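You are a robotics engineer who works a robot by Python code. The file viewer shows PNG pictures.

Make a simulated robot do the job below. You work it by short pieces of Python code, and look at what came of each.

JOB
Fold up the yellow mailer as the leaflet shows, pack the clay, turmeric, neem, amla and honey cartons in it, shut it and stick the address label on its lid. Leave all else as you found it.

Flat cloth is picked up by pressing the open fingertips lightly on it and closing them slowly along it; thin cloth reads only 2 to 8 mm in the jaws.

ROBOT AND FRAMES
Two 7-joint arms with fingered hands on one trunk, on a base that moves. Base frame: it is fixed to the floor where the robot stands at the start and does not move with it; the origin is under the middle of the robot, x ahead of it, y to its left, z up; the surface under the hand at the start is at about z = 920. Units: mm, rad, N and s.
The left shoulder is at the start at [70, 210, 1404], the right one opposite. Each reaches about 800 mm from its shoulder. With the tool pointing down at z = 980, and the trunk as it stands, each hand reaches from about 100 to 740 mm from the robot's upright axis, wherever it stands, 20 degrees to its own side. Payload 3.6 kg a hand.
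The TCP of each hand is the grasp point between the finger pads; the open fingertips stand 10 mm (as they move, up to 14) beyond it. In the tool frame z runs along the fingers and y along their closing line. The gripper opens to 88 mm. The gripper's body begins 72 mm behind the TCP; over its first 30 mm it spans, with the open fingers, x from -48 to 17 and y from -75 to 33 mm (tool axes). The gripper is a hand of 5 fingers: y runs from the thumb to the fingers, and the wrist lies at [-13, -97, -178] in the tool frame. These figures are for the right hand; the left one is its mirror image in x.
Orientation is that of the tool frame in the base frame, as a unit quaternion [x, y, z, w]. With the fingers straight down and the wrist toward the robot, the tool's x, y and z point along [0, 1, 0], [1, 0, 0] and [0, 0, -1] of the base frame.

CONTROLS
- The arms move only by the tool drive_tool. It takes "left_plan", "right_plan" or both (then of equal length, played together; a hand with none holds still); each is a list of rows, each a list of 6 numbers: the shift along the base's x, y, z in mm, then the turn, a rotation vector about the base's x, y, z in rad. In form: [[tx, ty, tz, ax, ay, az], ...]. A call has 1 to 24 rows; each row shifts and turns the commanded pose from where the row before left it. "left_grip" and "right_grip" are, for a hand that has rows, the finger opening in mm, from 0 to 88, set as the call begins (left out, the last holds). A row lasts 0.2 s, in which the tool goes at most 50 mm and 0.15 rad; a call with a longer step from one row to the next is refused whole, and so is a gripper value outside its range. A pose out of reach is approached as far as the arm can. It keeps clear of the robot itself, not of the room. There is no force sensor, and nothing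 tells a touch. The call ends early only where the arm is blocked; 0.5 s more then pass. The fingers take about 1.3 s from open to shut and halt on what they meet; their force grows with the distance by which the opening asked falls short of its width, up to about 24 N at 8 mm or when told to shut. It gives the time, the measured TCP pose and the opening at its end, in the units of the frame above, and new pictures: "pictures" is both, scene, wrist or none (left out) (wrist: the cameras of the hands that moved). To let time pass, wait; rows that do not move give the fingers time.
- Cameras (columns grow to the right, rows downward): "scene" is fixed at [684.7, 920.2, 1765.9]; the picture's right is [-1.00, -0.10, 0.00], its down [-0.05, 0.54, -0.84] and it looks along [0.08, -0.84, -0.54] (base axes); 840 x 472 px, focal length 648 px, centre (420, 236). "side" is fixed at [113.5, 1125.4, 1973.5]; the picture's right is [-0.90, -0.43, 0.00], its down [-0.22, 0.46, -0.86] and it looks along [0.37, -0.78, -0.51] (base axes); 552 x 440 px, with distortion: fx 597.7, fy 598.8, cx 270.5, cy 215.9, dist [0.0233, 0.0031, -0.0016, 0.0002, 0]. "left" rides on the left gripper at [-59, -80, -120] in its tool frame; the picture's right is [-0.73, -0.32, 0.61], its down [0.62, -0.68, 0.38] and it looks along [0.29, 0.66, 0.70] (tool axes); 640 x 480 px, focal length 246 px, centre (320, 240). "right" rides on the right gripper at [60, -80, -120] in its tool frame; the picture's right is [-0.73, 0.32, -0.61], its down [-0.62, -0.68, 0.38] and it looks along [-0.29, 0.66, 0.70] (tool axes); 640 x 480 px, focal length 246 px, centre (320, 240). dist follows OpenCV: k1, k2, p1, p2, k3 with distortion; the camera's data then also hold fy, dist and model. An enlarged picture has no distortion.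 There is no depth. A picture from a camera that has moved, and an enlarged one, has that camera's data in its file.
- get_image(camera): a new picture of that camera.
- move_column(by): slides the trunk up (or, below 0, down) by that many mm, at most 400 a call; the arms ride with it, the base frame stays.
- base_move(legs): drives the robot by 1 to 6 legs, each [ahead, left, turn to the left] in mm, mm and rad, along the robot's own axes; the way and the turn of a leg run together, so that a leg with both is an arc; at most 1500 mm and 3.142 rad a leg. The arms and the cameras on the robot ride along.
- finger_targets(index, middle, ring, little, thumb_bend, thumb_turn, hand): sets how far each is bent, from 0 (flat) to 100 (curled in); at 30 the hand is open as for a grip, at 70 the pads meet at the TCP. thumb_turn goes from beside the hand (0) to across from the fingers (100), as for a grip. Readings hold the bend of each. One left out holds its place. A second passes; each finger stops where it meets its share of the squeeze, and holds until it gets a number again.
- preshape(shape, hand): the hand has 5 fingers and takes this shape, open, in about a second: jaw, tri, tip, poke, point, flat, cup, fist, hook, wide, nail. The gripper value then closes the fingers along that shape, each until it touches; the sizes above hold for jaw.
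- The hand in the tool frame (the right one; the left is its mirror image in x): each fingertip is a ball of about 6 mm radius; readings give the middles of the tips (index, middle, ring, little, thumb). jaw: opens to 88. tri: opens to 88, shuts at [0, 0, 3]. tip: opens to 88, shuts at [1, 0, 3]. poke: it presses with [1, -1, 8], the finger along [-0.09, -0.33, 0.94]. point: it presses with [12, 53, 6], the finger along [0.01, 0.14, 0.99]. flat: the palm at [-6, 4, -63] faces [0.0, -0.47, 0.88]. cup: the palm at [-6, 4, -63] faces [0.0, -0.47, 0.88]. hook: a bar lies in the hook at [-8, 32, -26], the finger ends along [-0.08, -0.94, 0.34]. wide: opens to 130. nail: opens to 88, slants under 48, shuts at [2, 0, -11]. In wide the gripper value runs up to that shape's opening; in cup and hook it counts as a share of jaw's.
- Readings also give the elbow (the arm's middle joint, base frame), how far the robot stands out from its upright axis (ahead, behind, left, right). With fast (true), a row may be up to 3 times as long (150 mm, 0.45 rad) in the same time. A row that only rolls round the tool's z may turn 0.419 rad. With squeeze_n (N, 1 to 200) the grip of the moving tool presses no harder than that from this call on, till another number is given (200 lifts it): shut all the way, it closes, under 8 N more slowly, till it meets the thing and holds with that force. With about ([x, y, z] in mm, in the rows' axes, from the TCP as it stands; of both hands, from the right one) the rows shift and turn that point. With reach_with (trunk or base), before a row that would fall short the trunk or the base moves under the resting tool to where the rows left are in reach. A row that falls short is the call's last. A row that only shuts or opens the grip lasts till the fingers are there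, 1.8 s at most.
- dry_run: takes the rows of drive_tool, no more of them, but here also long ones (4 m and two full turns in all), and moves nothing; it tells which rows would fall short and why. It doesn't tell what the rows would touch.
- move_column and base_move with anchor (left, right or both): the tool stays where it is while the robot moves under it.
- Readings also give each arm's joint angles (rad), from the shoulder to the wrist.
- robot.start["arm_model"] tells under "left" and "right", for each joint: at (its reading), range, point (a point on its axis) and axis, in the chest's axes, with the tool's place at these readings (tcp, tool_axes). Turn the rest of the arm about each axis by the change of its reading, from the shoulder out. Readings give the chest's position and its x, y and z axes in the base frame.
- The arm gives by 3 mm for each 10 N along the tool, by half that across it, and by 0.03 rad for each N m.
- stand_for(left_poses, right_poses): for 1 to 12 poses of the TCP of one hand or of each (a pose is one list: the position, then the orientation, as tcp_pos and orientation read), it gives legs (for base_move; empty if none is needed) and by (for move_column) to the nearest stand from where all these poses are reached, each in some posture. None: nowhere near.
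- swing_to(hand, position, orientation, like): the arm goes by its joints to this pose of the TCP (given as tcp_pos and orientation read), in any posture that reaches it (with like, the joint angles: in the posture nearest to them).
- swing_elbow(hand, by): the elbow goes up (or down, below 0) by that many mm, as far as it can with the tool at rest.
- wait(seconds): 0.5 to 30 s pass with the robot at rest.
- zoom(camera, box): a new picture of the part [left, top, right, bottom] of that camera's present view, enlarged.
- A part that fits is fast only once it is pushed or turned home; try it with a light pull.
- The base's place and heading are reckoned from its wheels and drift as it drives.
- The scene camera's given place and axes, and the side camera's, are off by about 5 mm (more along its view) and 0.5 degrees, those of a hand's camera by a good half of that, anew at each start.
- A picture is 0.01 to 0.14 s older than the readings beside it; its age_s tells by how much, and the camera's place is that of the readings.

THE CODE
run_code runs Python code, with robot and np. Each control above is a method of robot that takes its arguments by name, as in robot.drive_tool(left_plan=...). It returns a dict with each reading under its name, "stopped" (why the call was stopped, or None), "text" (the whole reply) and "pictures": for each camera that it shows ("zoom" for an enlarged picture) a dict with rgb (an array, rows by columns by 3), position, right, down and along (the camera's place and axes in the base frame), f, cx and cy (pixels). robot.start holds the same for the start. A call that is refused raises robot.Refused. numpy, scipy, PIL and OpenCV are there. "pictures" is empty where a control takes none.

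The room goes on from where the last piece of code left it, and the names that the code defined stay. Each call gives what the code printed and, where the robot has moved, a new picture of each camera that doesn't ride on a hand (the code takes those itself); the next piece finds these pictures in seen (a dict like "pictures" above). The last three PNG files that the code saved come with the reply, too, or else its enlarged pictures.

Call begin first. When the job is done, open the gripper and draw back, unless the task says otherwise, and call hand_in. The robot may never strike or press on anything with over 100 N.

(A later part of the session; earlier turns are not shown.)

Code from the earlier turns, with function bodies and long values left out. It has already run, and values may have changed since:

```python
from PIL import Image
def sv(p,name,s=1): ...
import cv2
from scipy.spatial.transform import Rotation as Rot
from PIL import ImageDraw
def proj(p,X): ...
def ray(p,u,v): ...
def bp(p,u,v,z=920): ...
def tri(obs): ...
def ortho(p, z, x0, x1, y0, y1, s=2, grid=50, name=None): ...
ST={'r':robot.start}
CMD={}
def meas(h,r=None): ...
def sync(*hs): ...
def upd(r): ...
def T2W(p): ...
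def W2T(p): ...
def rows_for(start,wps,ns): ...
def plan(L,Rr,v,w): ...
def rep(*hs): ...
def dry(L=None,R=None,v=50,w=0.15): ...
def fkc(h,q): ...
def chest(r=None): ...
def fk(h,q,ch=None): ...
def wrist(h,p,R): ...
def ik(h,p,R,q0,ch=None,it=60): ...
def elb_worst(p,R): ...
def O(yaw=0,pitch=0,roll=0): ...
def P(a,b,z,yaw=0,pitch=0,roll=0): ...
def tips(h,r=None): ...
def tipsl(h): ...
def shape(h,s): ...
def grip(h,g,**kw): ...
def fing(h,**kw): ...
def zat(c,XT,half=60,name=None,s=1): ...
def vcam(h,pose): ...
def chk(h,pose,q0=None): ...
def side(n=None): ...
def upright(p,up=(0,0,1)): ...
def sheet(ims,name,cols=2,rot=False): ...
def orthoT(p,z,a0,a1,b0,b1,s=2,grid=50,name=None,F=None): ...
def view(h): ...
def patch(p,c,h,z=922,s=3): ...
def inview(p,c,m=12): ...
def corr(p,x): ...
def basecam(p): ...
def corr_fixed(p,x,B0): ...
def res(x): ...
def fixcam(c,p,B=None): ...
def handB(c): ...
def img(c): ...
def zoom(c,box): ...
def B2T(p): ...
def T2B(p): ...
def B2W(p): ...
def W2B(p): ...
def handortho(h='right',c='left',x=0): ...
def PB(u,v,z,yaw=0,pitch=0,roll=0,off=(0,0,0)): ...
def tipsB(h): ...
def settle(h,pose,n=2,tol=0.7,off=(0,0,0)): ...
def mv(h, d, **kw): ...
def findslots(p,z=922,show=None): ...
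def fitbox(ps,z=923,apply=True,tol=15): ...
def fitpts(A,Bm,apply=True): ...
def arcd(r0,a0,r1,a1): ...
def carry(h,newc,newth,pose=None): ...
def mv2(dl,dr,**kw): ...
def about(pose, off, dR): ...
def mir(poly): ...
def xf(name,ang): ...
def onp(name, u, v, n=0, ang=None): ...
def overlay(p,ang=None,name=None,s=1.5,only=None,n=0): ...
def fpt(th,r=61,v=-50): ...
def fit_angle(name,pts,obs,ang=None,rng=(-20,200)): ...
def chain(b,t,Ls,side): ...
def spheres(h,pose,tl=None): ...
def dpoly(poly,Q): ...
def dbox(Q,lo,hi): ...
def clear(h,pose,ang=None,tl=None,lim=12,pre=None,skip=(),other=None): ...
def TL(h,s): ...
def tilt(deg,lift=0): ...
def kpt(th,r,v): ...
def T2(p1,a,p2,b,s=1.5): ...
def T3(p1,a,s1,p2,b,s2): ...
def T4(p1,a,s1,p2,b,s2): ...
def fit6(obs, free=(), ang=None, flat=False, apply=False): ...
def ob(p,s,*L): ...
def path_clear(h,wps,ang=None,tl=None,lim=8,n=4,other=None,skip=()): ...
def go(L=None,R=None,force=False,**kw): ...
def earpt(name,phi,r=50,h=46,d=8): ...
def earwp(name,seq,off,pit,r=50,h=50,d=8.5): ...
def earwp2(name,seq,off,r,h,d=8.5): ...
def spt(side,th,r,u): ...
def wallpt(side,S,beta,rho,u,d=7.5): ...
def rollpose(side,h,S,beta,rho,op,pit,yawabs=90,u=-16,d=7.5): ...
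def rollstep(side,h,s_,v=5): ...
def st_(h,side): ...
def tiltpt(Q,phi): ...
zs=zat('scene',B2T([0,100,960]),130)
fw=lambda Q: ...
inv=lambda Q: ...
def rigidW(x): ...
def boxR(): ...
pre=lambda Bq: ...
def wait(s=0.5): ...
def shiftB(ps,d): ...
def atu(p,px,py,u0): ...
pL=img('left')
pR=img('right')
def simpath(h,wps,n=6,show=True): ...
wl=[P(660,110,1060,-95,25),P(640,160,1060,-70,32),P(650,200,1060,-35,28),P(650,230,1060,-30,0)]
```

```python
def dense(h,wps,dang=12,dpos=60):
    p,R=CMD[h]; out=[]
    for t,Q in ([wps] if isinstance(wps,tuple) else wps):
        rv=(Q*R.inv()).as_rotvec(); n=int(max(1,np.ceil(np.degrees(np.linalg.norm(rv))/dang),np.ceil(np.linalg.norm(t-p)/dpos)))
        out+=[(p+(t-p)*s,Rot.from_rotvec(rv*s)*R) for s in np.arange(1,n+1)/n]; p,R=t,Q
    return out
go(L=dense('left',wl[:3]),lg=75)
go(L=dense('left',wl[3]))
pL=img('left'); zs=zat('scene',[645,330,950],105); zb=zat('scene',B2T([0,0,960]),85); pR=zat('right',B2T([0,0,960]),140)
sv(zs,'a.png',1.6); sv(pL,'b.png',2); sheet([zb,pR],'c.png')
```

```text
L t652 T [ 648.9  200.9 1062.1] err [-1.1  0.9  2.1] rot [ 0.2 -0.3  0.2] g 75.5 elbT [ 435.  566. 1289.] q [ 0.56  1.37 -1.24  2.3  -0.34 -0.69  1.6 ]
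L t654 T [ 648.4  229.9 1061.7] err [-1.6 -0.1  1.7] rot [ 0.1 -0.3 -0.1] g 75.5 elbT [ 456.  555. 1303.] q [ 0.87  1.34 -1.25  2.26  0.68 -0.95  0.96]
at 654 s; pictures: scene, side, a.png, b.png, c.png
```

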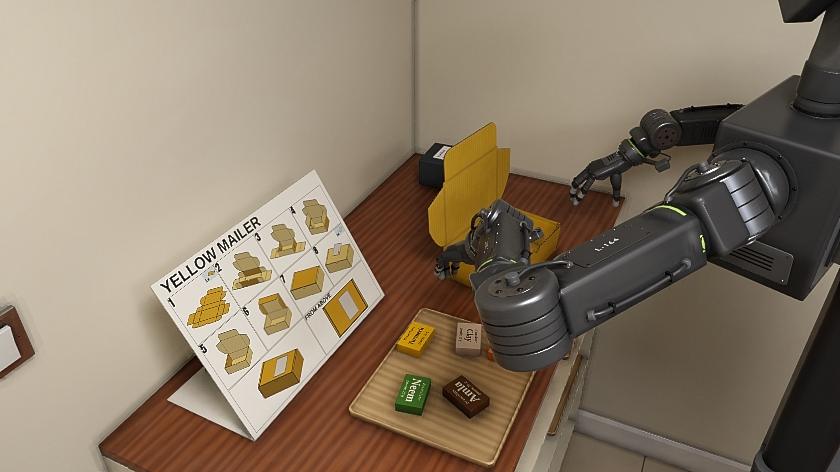

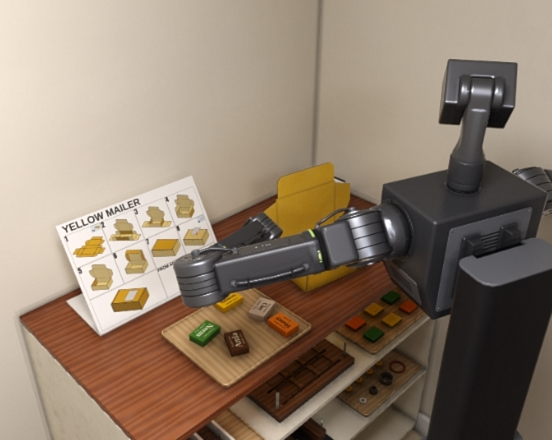

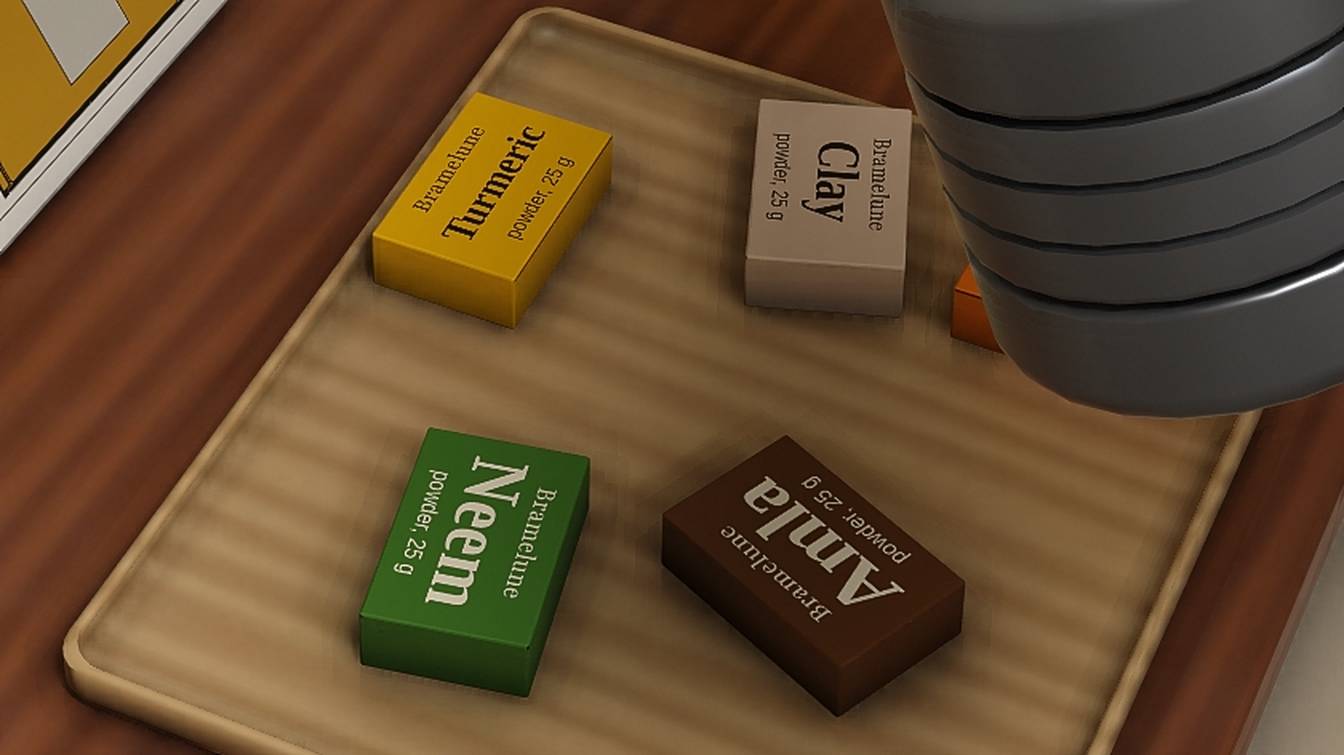

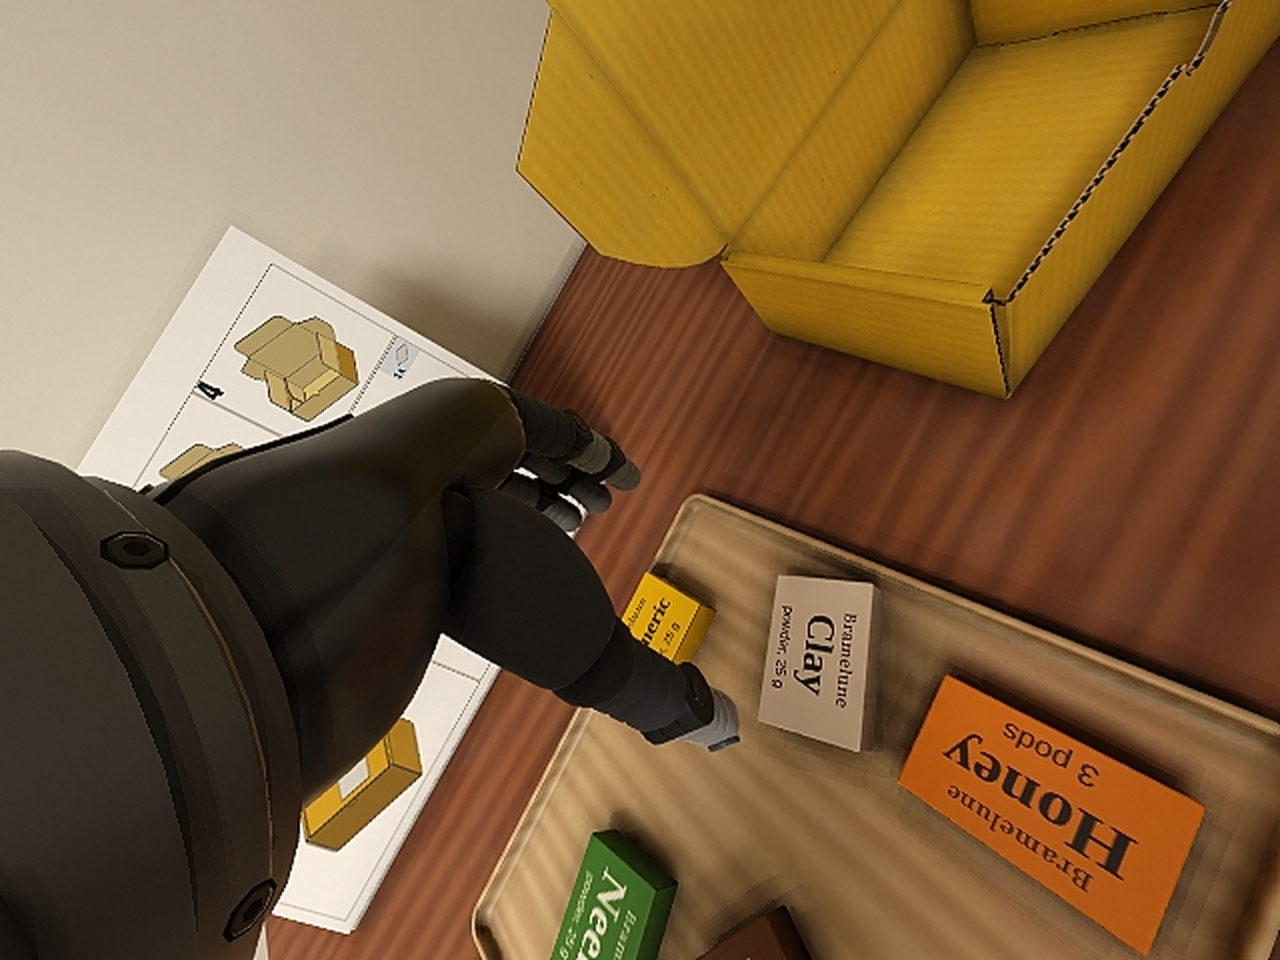

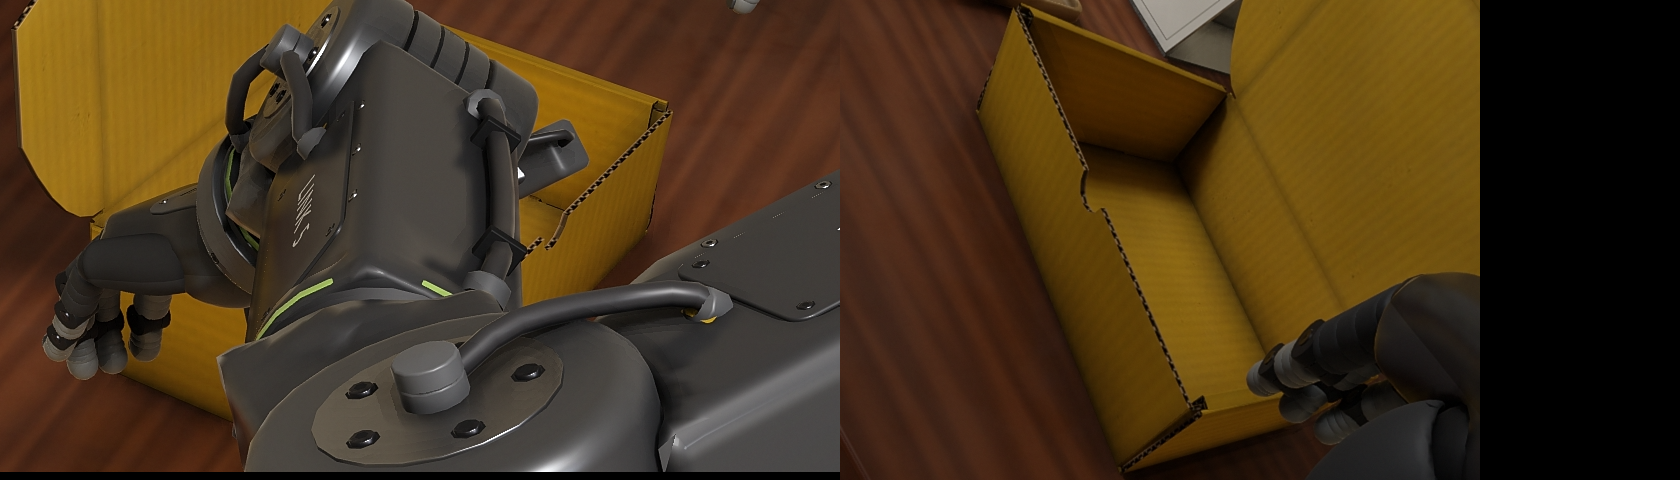

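```python
def TT(p1,a,s1,p2,b,s2):
    X,e=tri([(p1,a[0]/s1,a[1]/s1),(p2,b[0]/s2,b[1]/s2)]); return W2T(X).round(1),e
for a,b in zip([(761,99),(912,110),(906,267),(746,256)],[(778,575),(874,583),(861,750),(759,720)]): print(TT(zs,a,1.6,pL,b,2))
print(TT(zs,(429,428),1.6,pL,(593,833),2),TT(zs,(590,457),1.6,pL,(657,891),2),TT(zs,(477,93),1.6,pL,(647,572),2))
def vert(p,top,bot,s,z):
    X=bp(p,top[0]/s,top[1]/s,z); o,d=ray(p,bot[0]/s,bot[1]/s); t=np.linalg.lstsq(d[:2,None],X[:2]-o[:2],rcond=None)[0][0]; return (o+t*d)[2].round(1)
def rect(p,pts,s,z):
    C=np.array([W2T(bp(p,x/s,y/s,z))[:2] for x,y in pts]); e1=(C[1]-C[0]+C[2]-C[3])/2; e2=(C[3]-C[0]+C[2]-C[1])/2
    if np.linalg.norm(e1)<np.linalg.norm(e2): e1,e2=e2,e1
    an=(np.degrees(np.arctan2(e1[1],e1[0]))+90)%180-90
    return dict(c=C.mean(0).round(1),L=round(np.linalg.norm(e1),1),W=round(np.linalg.norm(e2),1),ang=round(an,1))
ZT=951
CT={'tur':rect(zs,[(477,93),(613,135),(515,281),(373,236)],1.6,ZT),'clay':rect(zs,[(761,99),(912,110),(906,267),(746,256)],1.6,ZT),'neem':rect(zs,[(429,428),(590,457),(531,645),(360,616)],1.6,ZT),'amla':rect(zs,[(787,435),(965,580),(840,667),(663,514)],1.6,ZT),'honey':rect(pL,[(947,676),(1204,806),(1146,953),(900,779)],2,ZT),'clayL':rect(pL,[(778,575),(874,583),(861,750),(759,720)],2,ZT)}
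for k,v_ in CT.items(): print(k,v_)
print(vert(zs,(515,281),(513,327),1.6,ZT),vert(zs,(906,267),(902,317),1.6,ZT),vert(zs,(531,645),(528,696),1.6,ZT))
o=ob(pL,2,('base',-78,120,-1.5,1008,398),('base',78,120,-1.5,774,334),('SL',78,189.5,-1.5,722,262),('base',75.5,-110,1.5,976,47))+ob(pR,1,('base',-78.5,118,-1.5,137,110),('base',-78.5,-118,-1.5,281,472),('base',75.5,110,1.5,337,164),('F',-147,115.5,0,175,10))+ob(zb,1,('base',-78.5,-118,-1.5,650,229),('F',-147,-115.5,0,670,112),('base',78,120,-1.5,119,375))
x=fit6(o,free=('F',),flat=True,apply=True)
```

```text
(array([669.8, 207.6, 947.1]), [0.6, 0.6])
(array([627.5, 191.8, 946.3]), [0.7, 0.7])
(array([604.9, 256.1, 946. ]), [0.8, 0.8])
(array([647.6, 271.6, 945.9]), [0.3, 0.3])
(array([699.9, 371.3, 945.4]), [0.4, 0.4]) (array([655.5, 362.4, 945.6]), [0.4, 0.4]) (array([748.3, 241.2, 946.4]), [0.5, 0.5])
tur {'c': array([723. , 280.6]), 'L': np.float64(68.8), 'W': np.float64(44.7), 'ang': np.float64(-89.7)}
clay {'c': array([635.1, 236.9]), 'L': np.float64(68.1), 'W': np.float64(45.4), 'ang': np.float64(-70.8)}
neem {'c': array([668.2, 405.4]), 'L': np.float64(68.4), 'W': np.float64(45.1), 'ang': np.float64(-78.5)}
amla {'c': array([586.6, 371.5]), 'L': np.float64(68.0), 'W': np.float64(45.2), 'ang': np.float64(-24.7)}
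honey {'c': array([555.7, 235. ]), 'L': np.float64(66.6), 'W': np.float64(42.6), 'ang': np.float64(-0.1)}
clayL {'c': array([636.3, 231.4]), 'L': np.float64(66.8), 'W': np.float64(44.3), 'ang': np.float64(-70.3)}
933.2 931.6 931.8
shift [19.2  2.9 -0. ] rpy [ 0.  0. 10.] {'F': 86.6} res [ 5.   2.   2.6  0.6  2.4  1.4  1.9  0.7  2.7  1.2 12.8]
{'c': array([669.02, -51.86]), 'th': np.float64(-9.983156547178405)}
at 654 s; pictures: none, as the robot has not moved
```

```python
x=fit6(o[:-1],free=('F',),flat=True,apply=True)
ZT=946
CT={'tur':rect(zs,[(477,93),(613,135),(515,281),(373,236)],1.6,ZT),'clay':rect(zs,[(761,99),(912,110),(906,267),(746,256)],1.6,ZT),'neem':rect(zs,[(429,428),(590,457),(531,645),(360,616)],1.6,ZT),'amla':rect(zs,[(787,435),(965,580),(840,667),(663,514)],1.6,ZT),'honey':rect(pL,[(947,676),(1204,806),(1146,953),(900,779)],2,ZT)}
for k,v_ in CT.items(): print(k,v_)
print(vert(zs,(515,281),(513,327),1.6,ZT),vert(zs,(906,267),(902,317),1.6,ZT),vert(zs,(531,645),(528,696),1.6,ZT))
print('rim',[W2T(bp(zs,x_/1.6,y_/1.6,932)).round(0) for x_,y_ in ((470,88),(355,245),(200,460),(700,52))])
GO=(4,0,0)
def cpose(k,z,mode='L',pitch=0):
    c=CT[k]; yaw=c['ang'] if mode=='L' else (c['ang']+90 if c['ang']<-45 else c['ang']-90)
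    R=O(yaw,pitch,0); return (T2W([*c['c'],z])-R.apply(GO),R)
for k,m in (('clay','L'),('tur','L'),('neem','L'),('neem','W'),('amla','L'),('honey','W'),('honey','L')):
    print(k,m); simpath('left',[cpose(k,1000,m),cpose(k,936,m)],n=8)
print('box'); simpath('left',[PB(5,-50,1040,0,0,off=GO),PB(5,-50,935,0,0,off=GO)],n=10)
for v_ in (-52,0,52): print(clear('left',PB(8,v_,935,0,0,off=GO),tl=TL('left',80),lim=20))
```

```text
shift [1.9 0.7 0. ] rpy [ 0.   0.  -0.4] {'F': 85.1} res [2.2 1.3 0.8 1.6 1.2 0.  0.4 1.3 3.2 1. ]
{'c': array([670.98, -51.49]), 'th': np.float64(-10.395984681511415)}
tur {'c': array([725.4, 275.6]), 'L': np.float64(69.2), 'W': np.float64(44.9), 'ang': np.float64(-89.7)}
clay {'c': array([636.9, 231.6]), 'L': np.float64(68.5), 'W': np.float64(45.6), 'ang': np.float64(-70.8)}
neem {'c': array([670.2, 401.2]), 'L': np.float64(68.8), 'W': np.float64(45.3), 'ang': np.float64(-78.5)}
amla {'c': array([588.2, 367.1]), 'L': np.float64(68.4), 'W': np.float64(45.5), 'ang': np.float64(-24.7)}
honey {'c': array([555.9, 235.3]), 'L': np.float64(68.1), 'W': np.float64(43.5), 'ang': np.float64(-0.1)}
928.1 926.4 926.7
rim [array([758., 225., 932.]), array([758., 303., 932.]), array([757., 398., 932.]), array([701., 179., 932.])]
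clay L
e0.0 [ 0.9   1.3  -1.42  1.98  1.37 -0.56 -0.27] [ 463.  549. 1294.] [ 613.  326. 1178.]
e0.1 [ 0.82  1.2  -1.47  1.83  1.34 -0.44 -0.34] [ 472.  532. 1266.] [ 613.  326. 1114.]
tur L
e0.2 [ 0.95  1.13 -1.29  1.43  1.99 -0.94 -1.23] [ 496.  513. 1274.] [ 733.  373. 1178.]
e0.2 [ 0.85  1.03 -1.3   1.26  2.03 -0.87 -1.38] [ 501.  493. 1244.] [ 733.  372. 1114.]
neem L
e0.3 [ 0.81  1.5  -1.36  1.6   2.27 -0.76 -1.41] [ 423.  580. 1329.] [ 659.  498. 1178.]
e0.3 [ 0.72  1.38 -1.39  1.44  2.36 -0.69 -1.58] [ 440.  565. 1296.] [ 659.  498. 1114.]
neem W
e0.0 [ 0.69  1.53 -1.31  2.08  0.43 -0.95  1.62] [ 416.  584. 1331.] [ 574.  390. 1178.]
e0.1 [ 0.61  1.4  -1.37  1.93  0.27 -0.88  1.74] [ 431.  570. 1295.] [ 573.  390. 1114.]
amla L
e0.0 [ 0.64  1.71 -1.46  2.27  0.21 -0.52  1.34] [ 382.  599. 1370.] [ 504.  415. 1178.]
e0.2 [ 0.6   1.55 -1.56  2.11 -0.06 -0.51  1.55] [ 406.  588. 1328.] [ 504.  415. 1114.]
honey W
e0.0 [ 0.86  1.4  -1.46  2.15  1.53 -0.59 -0.66] [ 443.  565. 1307.] [ 565.  332. 1178.]
e0.1 [ 0.77  1.28 -1.52  1.99  1.51 -0.47 -0.75] [ 455.  549. 1277.] [ 564.  332. 1114.]
honey L
e0.2 [ 1.62  0.96 -2.48  2.44  0.26 -1.39  2.23] [ 544.  470. 1344.] [ 459.  244. 1178.]
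e0.2 [ 1.43  0.86 -2.48  2.26  0.14 -1.33  2.34] [ 553.  445. 1305.] [ 459.  244. 1114.]
box
e0.1 [ 1.29  0.11 -1.64  1.36  0.66 -1.37  1.57] [ 562.  212. 1270.] [ 573.  -76. 1218.]
e0.2 [ 1.12  0.02 -1.73  1.1   0.53 -1.16  1.61] [ 533.  194. 1220.] [ 573.  -75. 1113.]
base:midT=3 K:idx2=11 table:midT=6
base:midT=3 K:idx2=11 table:midT=6
base:midT=3 K:idx2=11 TL:lit0=16 IL:lit0=16 table:midT=6
at 654 s; pictures: none, as the robot has not moved
```

```python
worst=PB(8,-54,1030,0,0,off=GO)
for w_ in [P(520,-290,1040,20,15),P(560,-300,1040,10,20),P(580,-300,1050,20,20),P(600,-310,1050,10,25)]:
    simpath('right',[w_]); print('   ',clear('right',w_,lim=60,other=(worst,)),'|',clear('right',w_,lim=60,other=(PB(8,-54,940,0,0,off=GO),)))
```

```text
e0.0 [ 0.53  1.26 -0.91  1.87  1.46 -0.43 -0.32] [ 114. -382. 1269.] [ 393. -350. 1187.]
     | 
e0.0 [ 0.5   1.15 -0.85  1.82  1.05 -0.38  0.1 ] [ 130. -373. 1242.] [ 413. -339. 1174.]
     | 
e0.0 [ 0.62  1.09 -0.88  1.67  1.59 -0.48 -0.51] [ 154. -371. 1238.] [ 442. -364. 1184.]
     | 
e0.0 [ 0.58  1.06 -0.87  1.68  1.19 -0.33 -0.08] [ 155. -367. 1229.] [ 442. -351. 1170.]
     |
at 654 s; pictures: none, as the robot has not moved
```

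```python
def drawC(p,ks=None,s=1):
    I=Image.fromarray(p['rgb'].astype(np.uint8)); I=I.resize((int(I.width*s),int(I.height*s))); D=ImageDraw.Draw(I)
    for k in ks or CT:
        c=CT[k]; Rz=Rot.from_euler('z',c['ang'],degrees=True)
        pts=[tuple(np.array(proj(p,T2W(Rz.apply([sx*34.2,sy*22.6,0])+[*c['c'],946])))*s) for sx,sy in ((1,1),(1,-1),(-1,-1),(-1,1),(1,1))]
        D.line(pts,fill=(0,255,255))
    return I
go(R=dense('right',P(580,-300,1050,20,20)))
hv=cpose('clay',985,'W'); simpath('left',[hv,cpose('clay',938,'W')]); go(L=dense('left',hv),lg=61); settle('left',hv)
print(np.round([W2T(t) for t in tips('left')],1))
sheet([drawC(img('left')),drawC(zat('left',[615,225,946],100))],'a.png')
```

```text
R t656 T [ 580.  -303.9 1049.4] err [ 0.  -3.9 -0.6] rot [-0.  -0.1 -0.1] g 80.2 elbT [ 148. -374. 1237.] q [ 0.6   1.1  -0.85  1.68  1.59 -0.48 -0.51]
e0.0 [ 1.53  0.89 -2.26  2.13  0.54 -1.38  2.29] [ 556.  446. 1332.] [ 543.  208. 1163.]
e0.1 [ 1.42  0.82 -2.28  2.01  0.47 -1.32  2.36] [ 561.  430. 1306.] [ 543.  208. 1116.]
L t658 T [636.8 228.3 986.4] err [-1.4  0.5  1.4] rot [ 0.4  0.1 -0. ] g 62.1 elbT [ 551.  453. 1324.] q [ 1.5   0.92 -2.22  2.16  0.53 -1.41  2.27]
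[[553.9 452.8 982.5]
 [545.7 464.4 982.8]
 [536.3 475.3 985.4]
 [529.1 485.3 997.3]
 [494.1 411.2 982.4]]
at 660 s; pictures: scene, side, a.png
```

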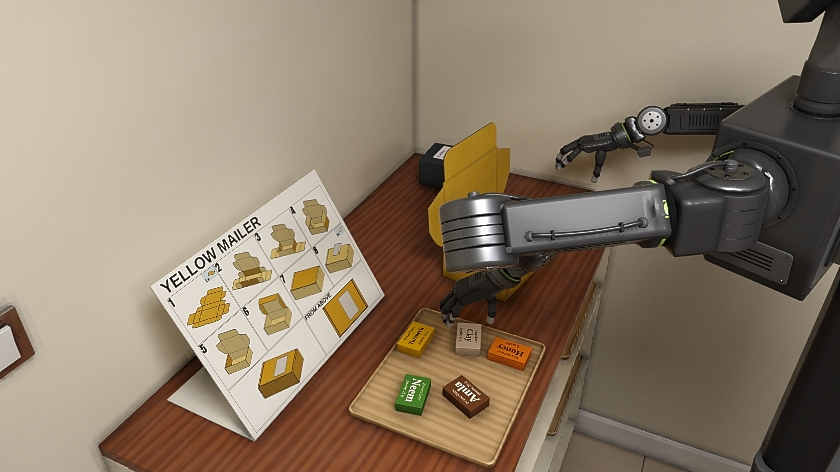

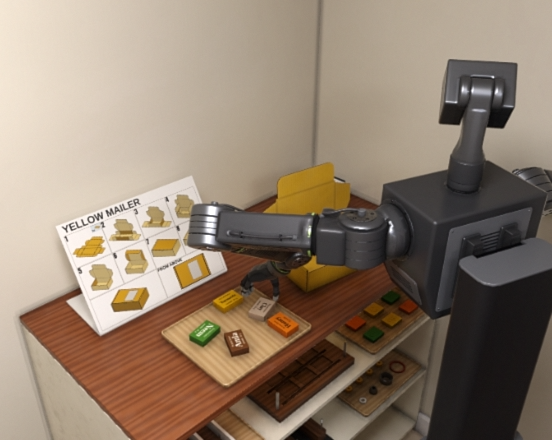

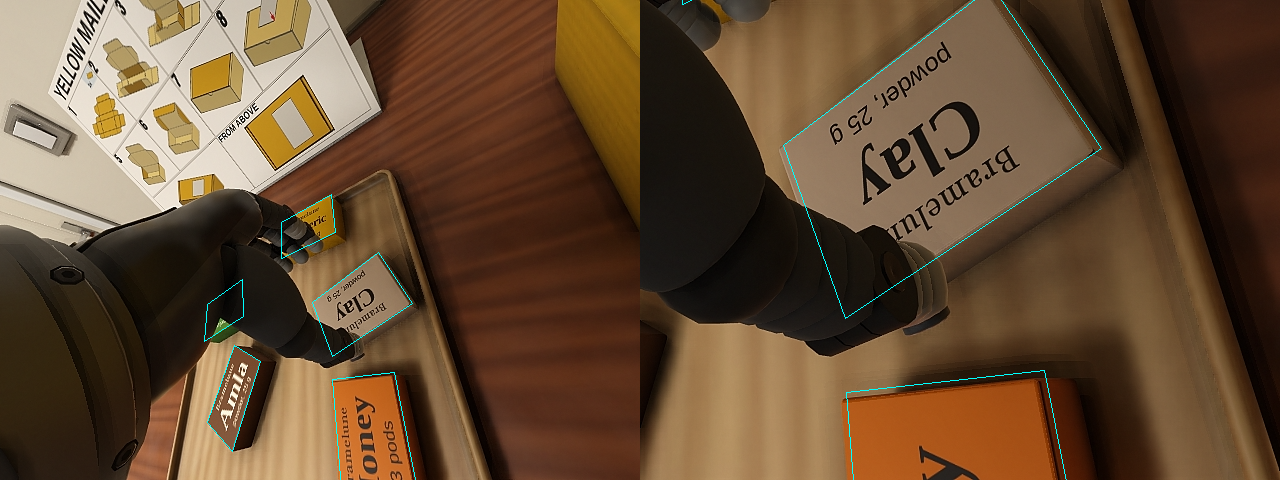

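```python
lf=zoom('left',[90,0,390,225]); sv(upright(lf) if False else lf,'b.png',2)
def pick(k,mode,op,zg=938.5,sq=9):
    g=cpose(k,zg,mode); off=CMD['left'][0]-cpose(k,985,mode)[0]
    go(L=(g[0]+off,g[1]),v=12,quiet=True); settle('left',g); print('tips',tips('left').round(1).tolist())
    w=45 if mode=='W' else 68
    grip('left',w-12,squeeze_n=sq); wait(0.6); print('g',ST['r']['left_grip_width'])
    a=zat('left',[*CT[k]['c'],946],130)
    mv('left',[0,0,12],v=6,quiet=True); mv('left',[0,0,45],v=20,quiet=True); print('g',ST['r']['left_grip_width'])
    b=zoom('left',[220,170,480,365]); c=zat('scene',[*CT[k]['c'],975],50)
    return a,b,c
ims=pick('clay','W',61); sheet(ims,'a.png')
```

```text
tips [[673.7, 235.9, 935.8], [669.9, 249.7, 936.1], [664.8, 263.1, 938.6], [661.5, 275.0, 950.5], [603.3, 217.4, 935.5]]
g 39.2
g 38.7
at 666 s; pictures: scene, side, b.png, a.png
```

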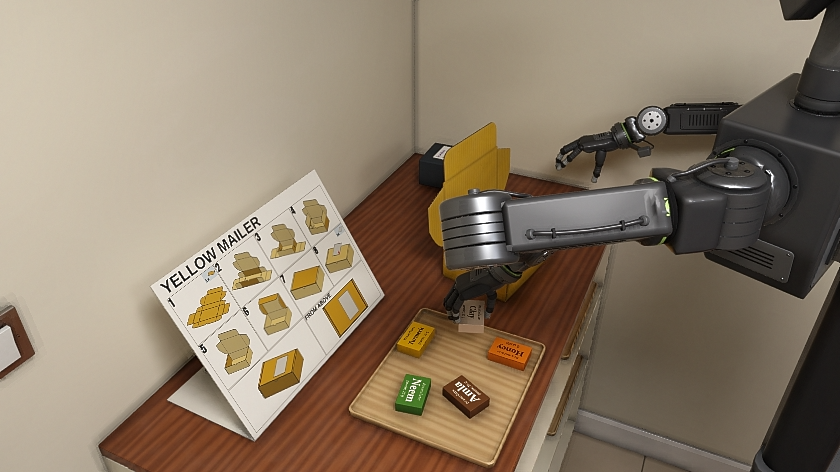

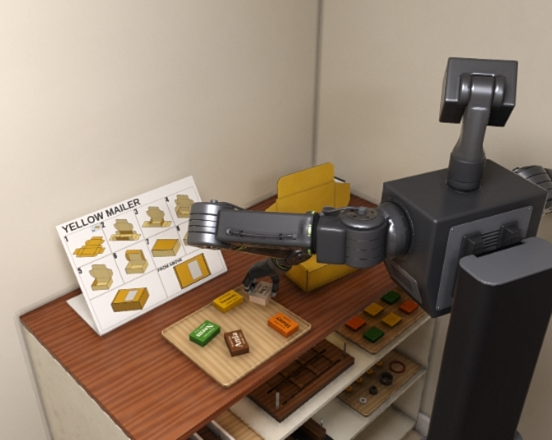

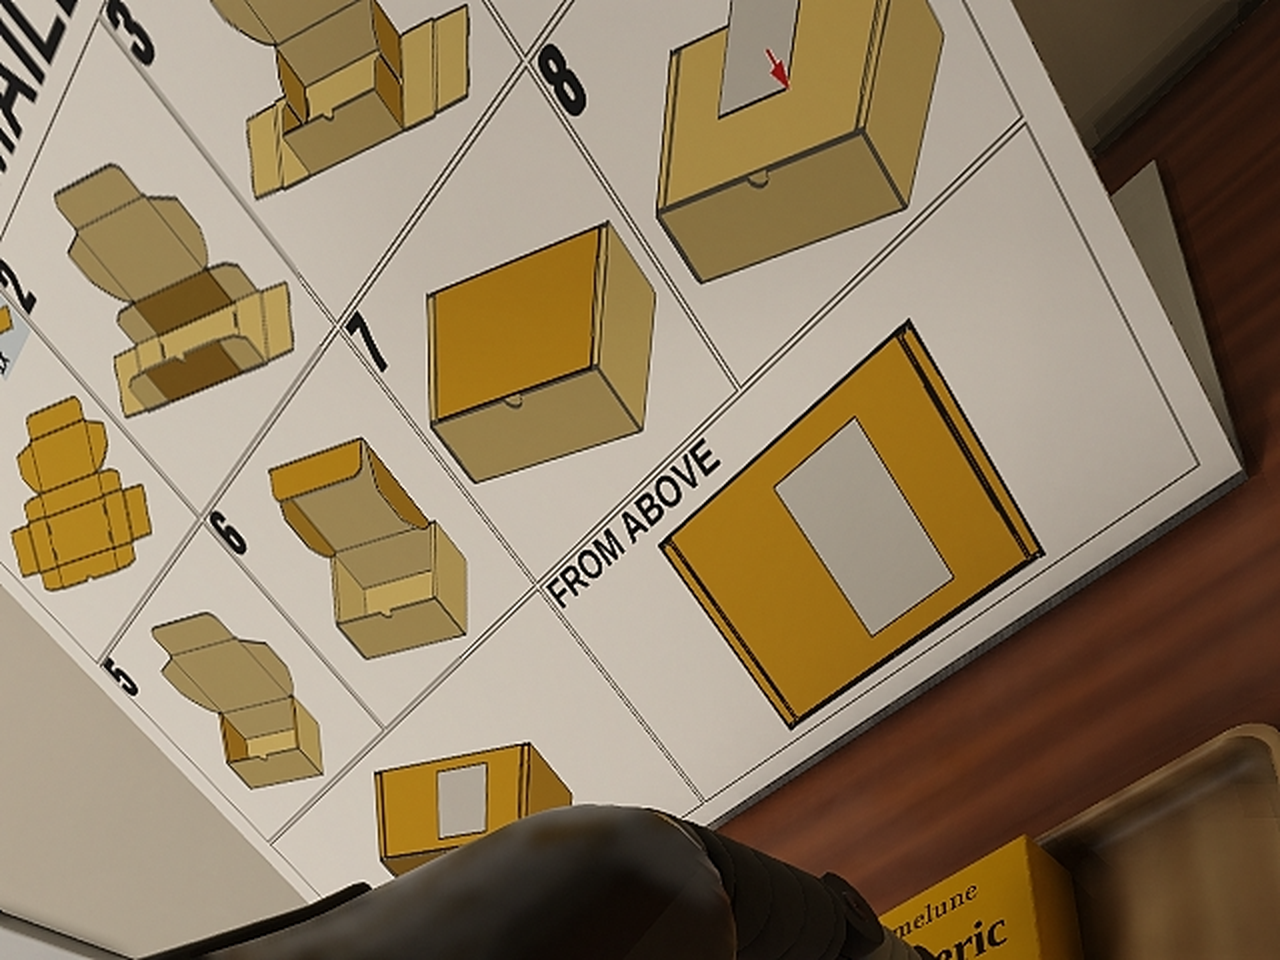

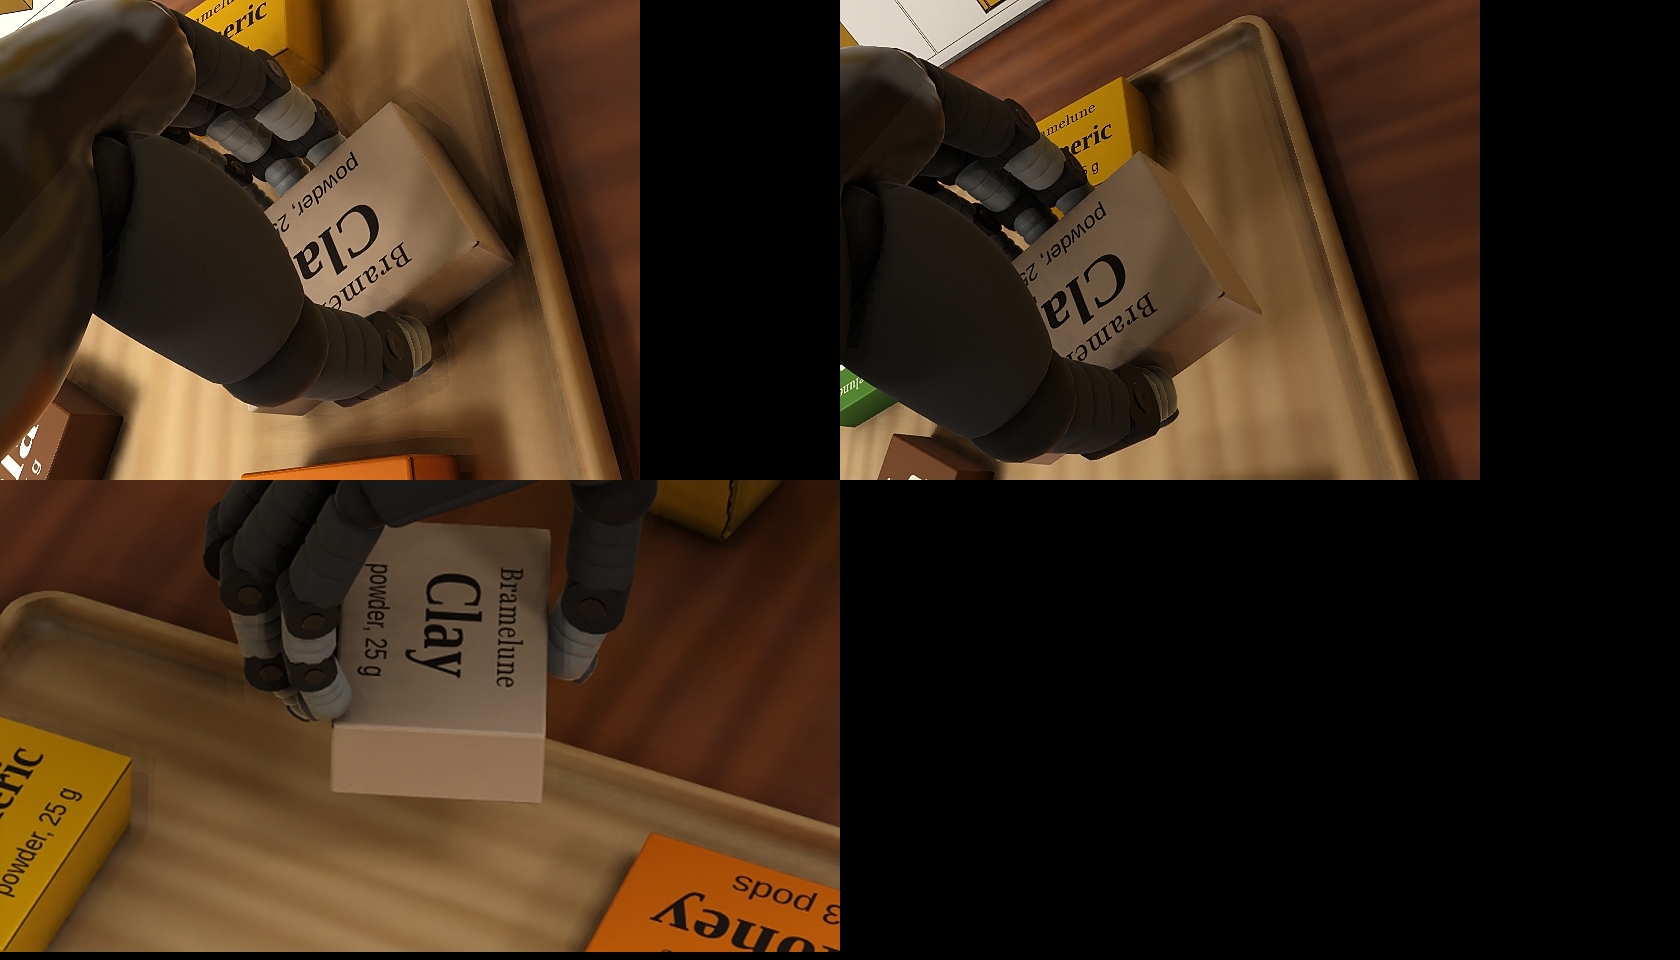

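```python
Hm=cv2.getPerspectiveTransform(np.float32([(661,543),(909,320),(1043,553),(792,729)]),np.float32([(78.5,120),(78.5,-120),(-78.5,-120),(-78.5,120)]))
lab=cv2.perspectiveTransform(np.float32([[(775,488),(855,417),(953,578),(872,636)]]),Hm)[0]; print('label u,v',lab.round(1),lab.mean(0))
def carryto(u,v,zh=1032,yaw=0):
    p,R=CMD['left']; t=W2T(p); up=(T2W([t[0],t[1],zh]),R); hv=PB(u,v,zh,yaw,0,off=GO)
    if simpath('left',[up,hv],n=12)>2: raise RuntimeError('ik')
    go(L=dense('left',[up,hv]),v=30,w=0.1); settle('left',hv); return hv
def place(u,v,z,op,yaw=0):
    g=PB(u,v,z,yaw,0,off=GO); g1=PB(u,v,z+10,yaw,0,off=GO); print(clear('left',g,tl=TL('left',op),lim=10,skip=('table','base')))
    off=CMD['left'][0]-meas('left')[0]
    go(L=(g1[0]+off,g1[1]),v=18,quiet=True); settle('left',g1); mv('left',[0,0,-10],v=4,quiet=True)
    print('z',W2B(meas('left')[0]).round(1),'err',(meas('left')[0]-CMD['left'][0]).round(1))
    a=zoom('left',[180,130,500,370])
    grip('left',op); wait(0.5); b=zoom('left',[180,130,500,370]); mv('left',[0,0,20],v=8,quiet=True); mv('left',[0,0,1032-z-20],v=25,quiet=True)
    return a,b,img('left')
carryto(8,-54)
sheet([overlay(img('left'),s=1,only=['base','F','IL','IR','K']),img('right')],'a.png')
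```

```text
label u,v [[ 56.7  19.2]
 [ 57.4 -57.1]
 [-58.1 -56.8]
 [-57.7  19. ]] [ -0.4  -18.94]
e0.0 [ 1.72  0.9  -2.33  2.22  0.66 -1.39  2.28] [ 557.  450. 1372.] [ 544.  206. 1210.]
e0.0 [ 1.55  0.01 -2.05  1.32  0.95 -1.13  1.79] [ 564.  182. 1340.] [ 575.  -80. 1210.]
L t670 T [ 666.9 -109.4 1033.1] err [-1.4  0.6  1.1] rot [ 0.1 -0.1 -0. ] g 39.4 elbT [ 568.  185. 1339.] q [ 1.56  0.03 -2.05  1.36  0.94 -1.15  1.8 ]
at 671 s; pictures: scene, side, a.png
```

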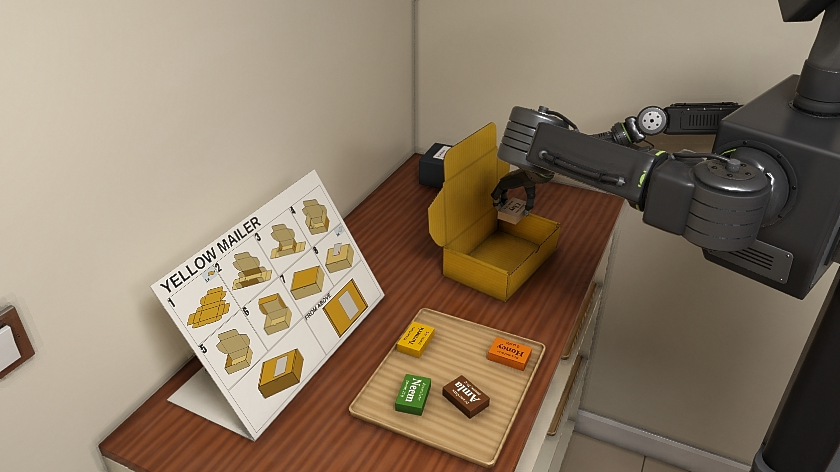

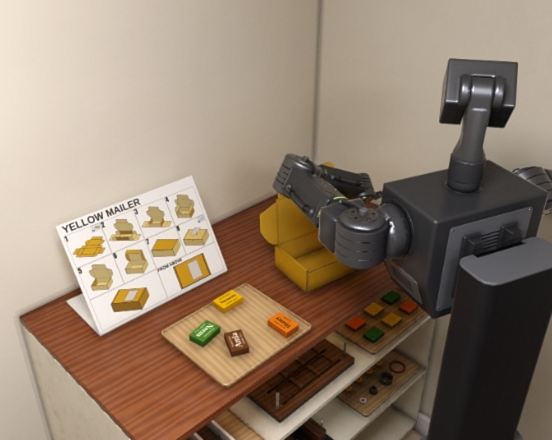

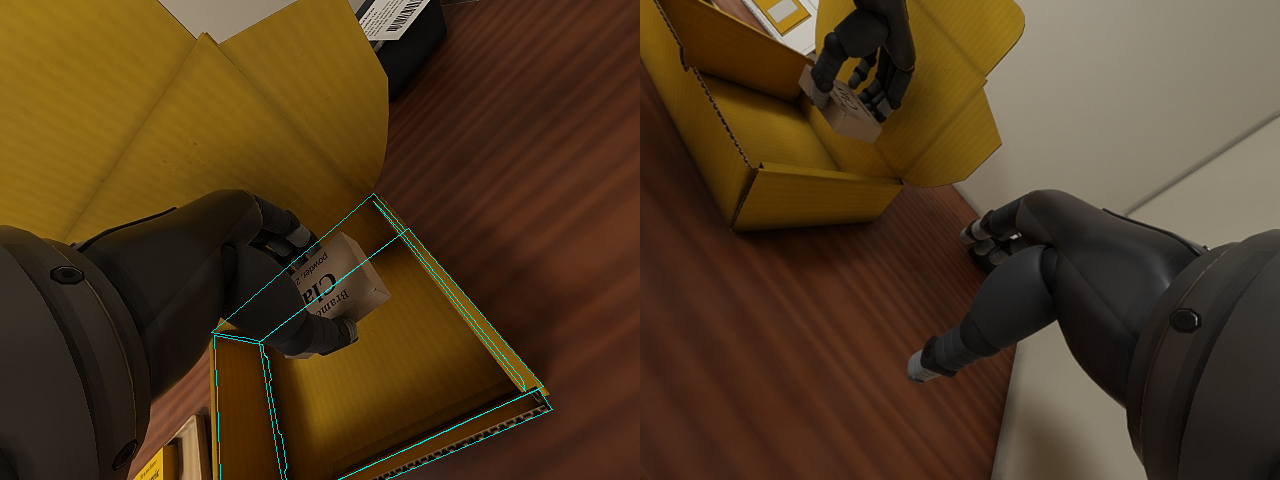

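```python
ims=list(place(8,-54,935,60)); del CT['clay']
def hover(k,mode,op):
    hv=cpose(k,985,mode); hi=cpose(k,1032,mode); mid=P(650,170,1035,-25,0)
    if simpath('left',[mid,hi,hv],n=10)>2: raise RuntimeError('ik')
    go(L=dense('left',[mid,hi,hv]),lg=op,squeeze_n=200); settle('left',hv); print(tips('left').round(1).tolist())
    return drawC(img('left'))
ims.append(hover('tur','L',87)); sheet(ims,'a.png')
```

```text
z [  8.4 -57.7 936.6] err [0.2 1.5 2.8]
e0.0 [ 1.57  1.04 -2.1   2.18  0.52 -0.96  1.49] [ 536.  483. 1343.] [ 568.  222. 1213.]
e0.2 [ 1.61  1.15 -2.11  1.5   2.36 -0.77 -1.35] [ 515.  510. 1348.] [ 733.  373. 1210.]
e0.2 [ 1.47  1.09 -2.08  1.41  2.44 -0.71 -1.47] [ 524.  496. 1326.] [ 733.  372. 1163.]
L t686 T [720.  275.9 987.1] err [-1.4  0.3  2.1] rot [-0.  -0.   0.4] g 83.4 elbT [ 513.  506. 1316.] q [ 1.36  1.13 -1.92  1.42  2.32 -0.74 -1.4 ]
[[716.1, 228.0, 982.4], [731.7, 228.0, 980.6], [744.6, 226.4, 983.8], [756.0, 231.5, 998.5], [721.1, 326.0, 983.2]]
at 687 s; pictures: scene, side, a.png
```

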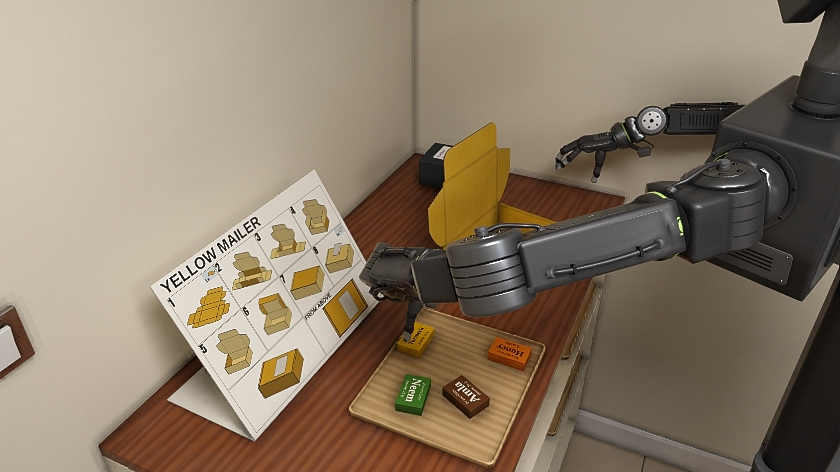

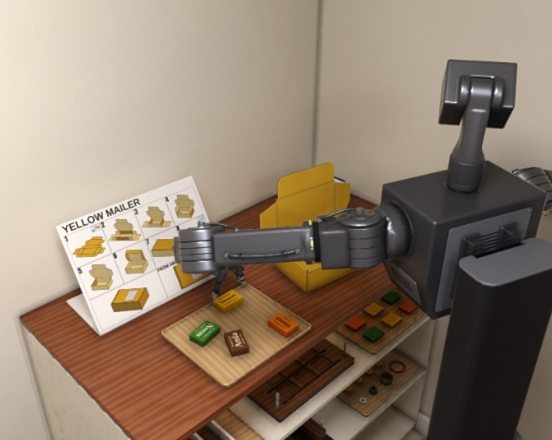

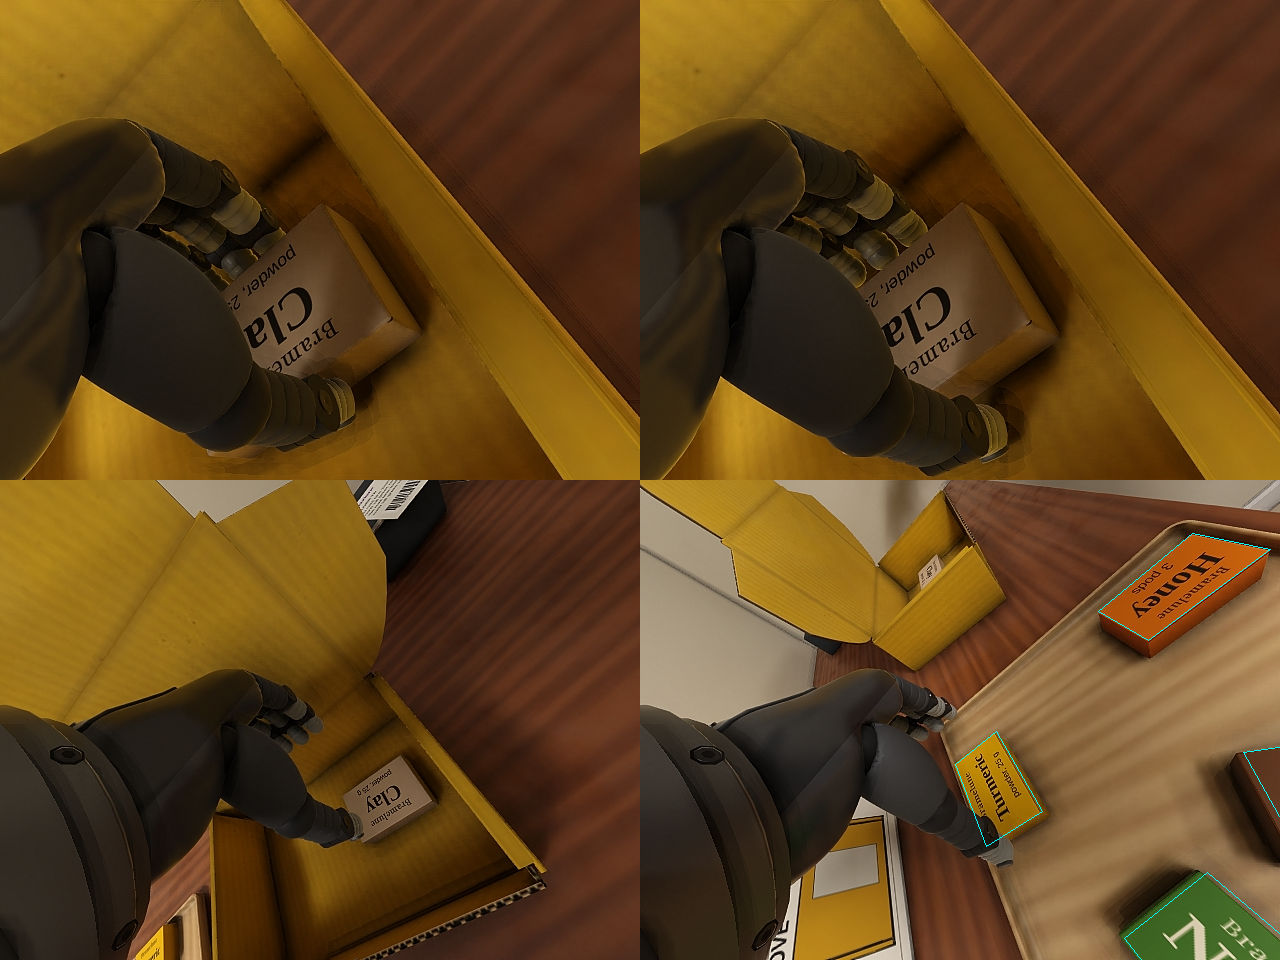

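```python
ims=list(pick('tur','L',87)); assert 55<ST['r']['left_grip_width']<72
carryto(8,7); ims.append(img('left')); sheet(ims,'a.png')
```

```text
tips [[715.3, 225.5, 935.1], [730.9, 225.5, 933.3], [743.8, 223.9, 936.5], [755.3, 228.9, 951.1], [720.3, 323.4, 935.9]]
g 68.4
g 68.3
e0.1 [ 1.45  1.17 -1.9   1.49  2.25 -0.82 -1.29] [ 510.  514. 1334.] [ 734.  372. 1210.]
e0.2 [ 1.43  0.26 -1.87  1.54  0.76 -1.25  1.71] [ 583.  255. 1310.] [ 586.  -20. 1210.]
L t698 T [ 676.7  -47.7 1032.2] err [-2.7  2.3  0.2] rot [ 0.5 -0.1 -0.1] g 68.3 elbT [ 583.  260. 1309.] q [ 1.44  0.27 -1.86  1.57  0.75 -1.28  1.71]
at 699 s; pictures: scene, side, a.png
```

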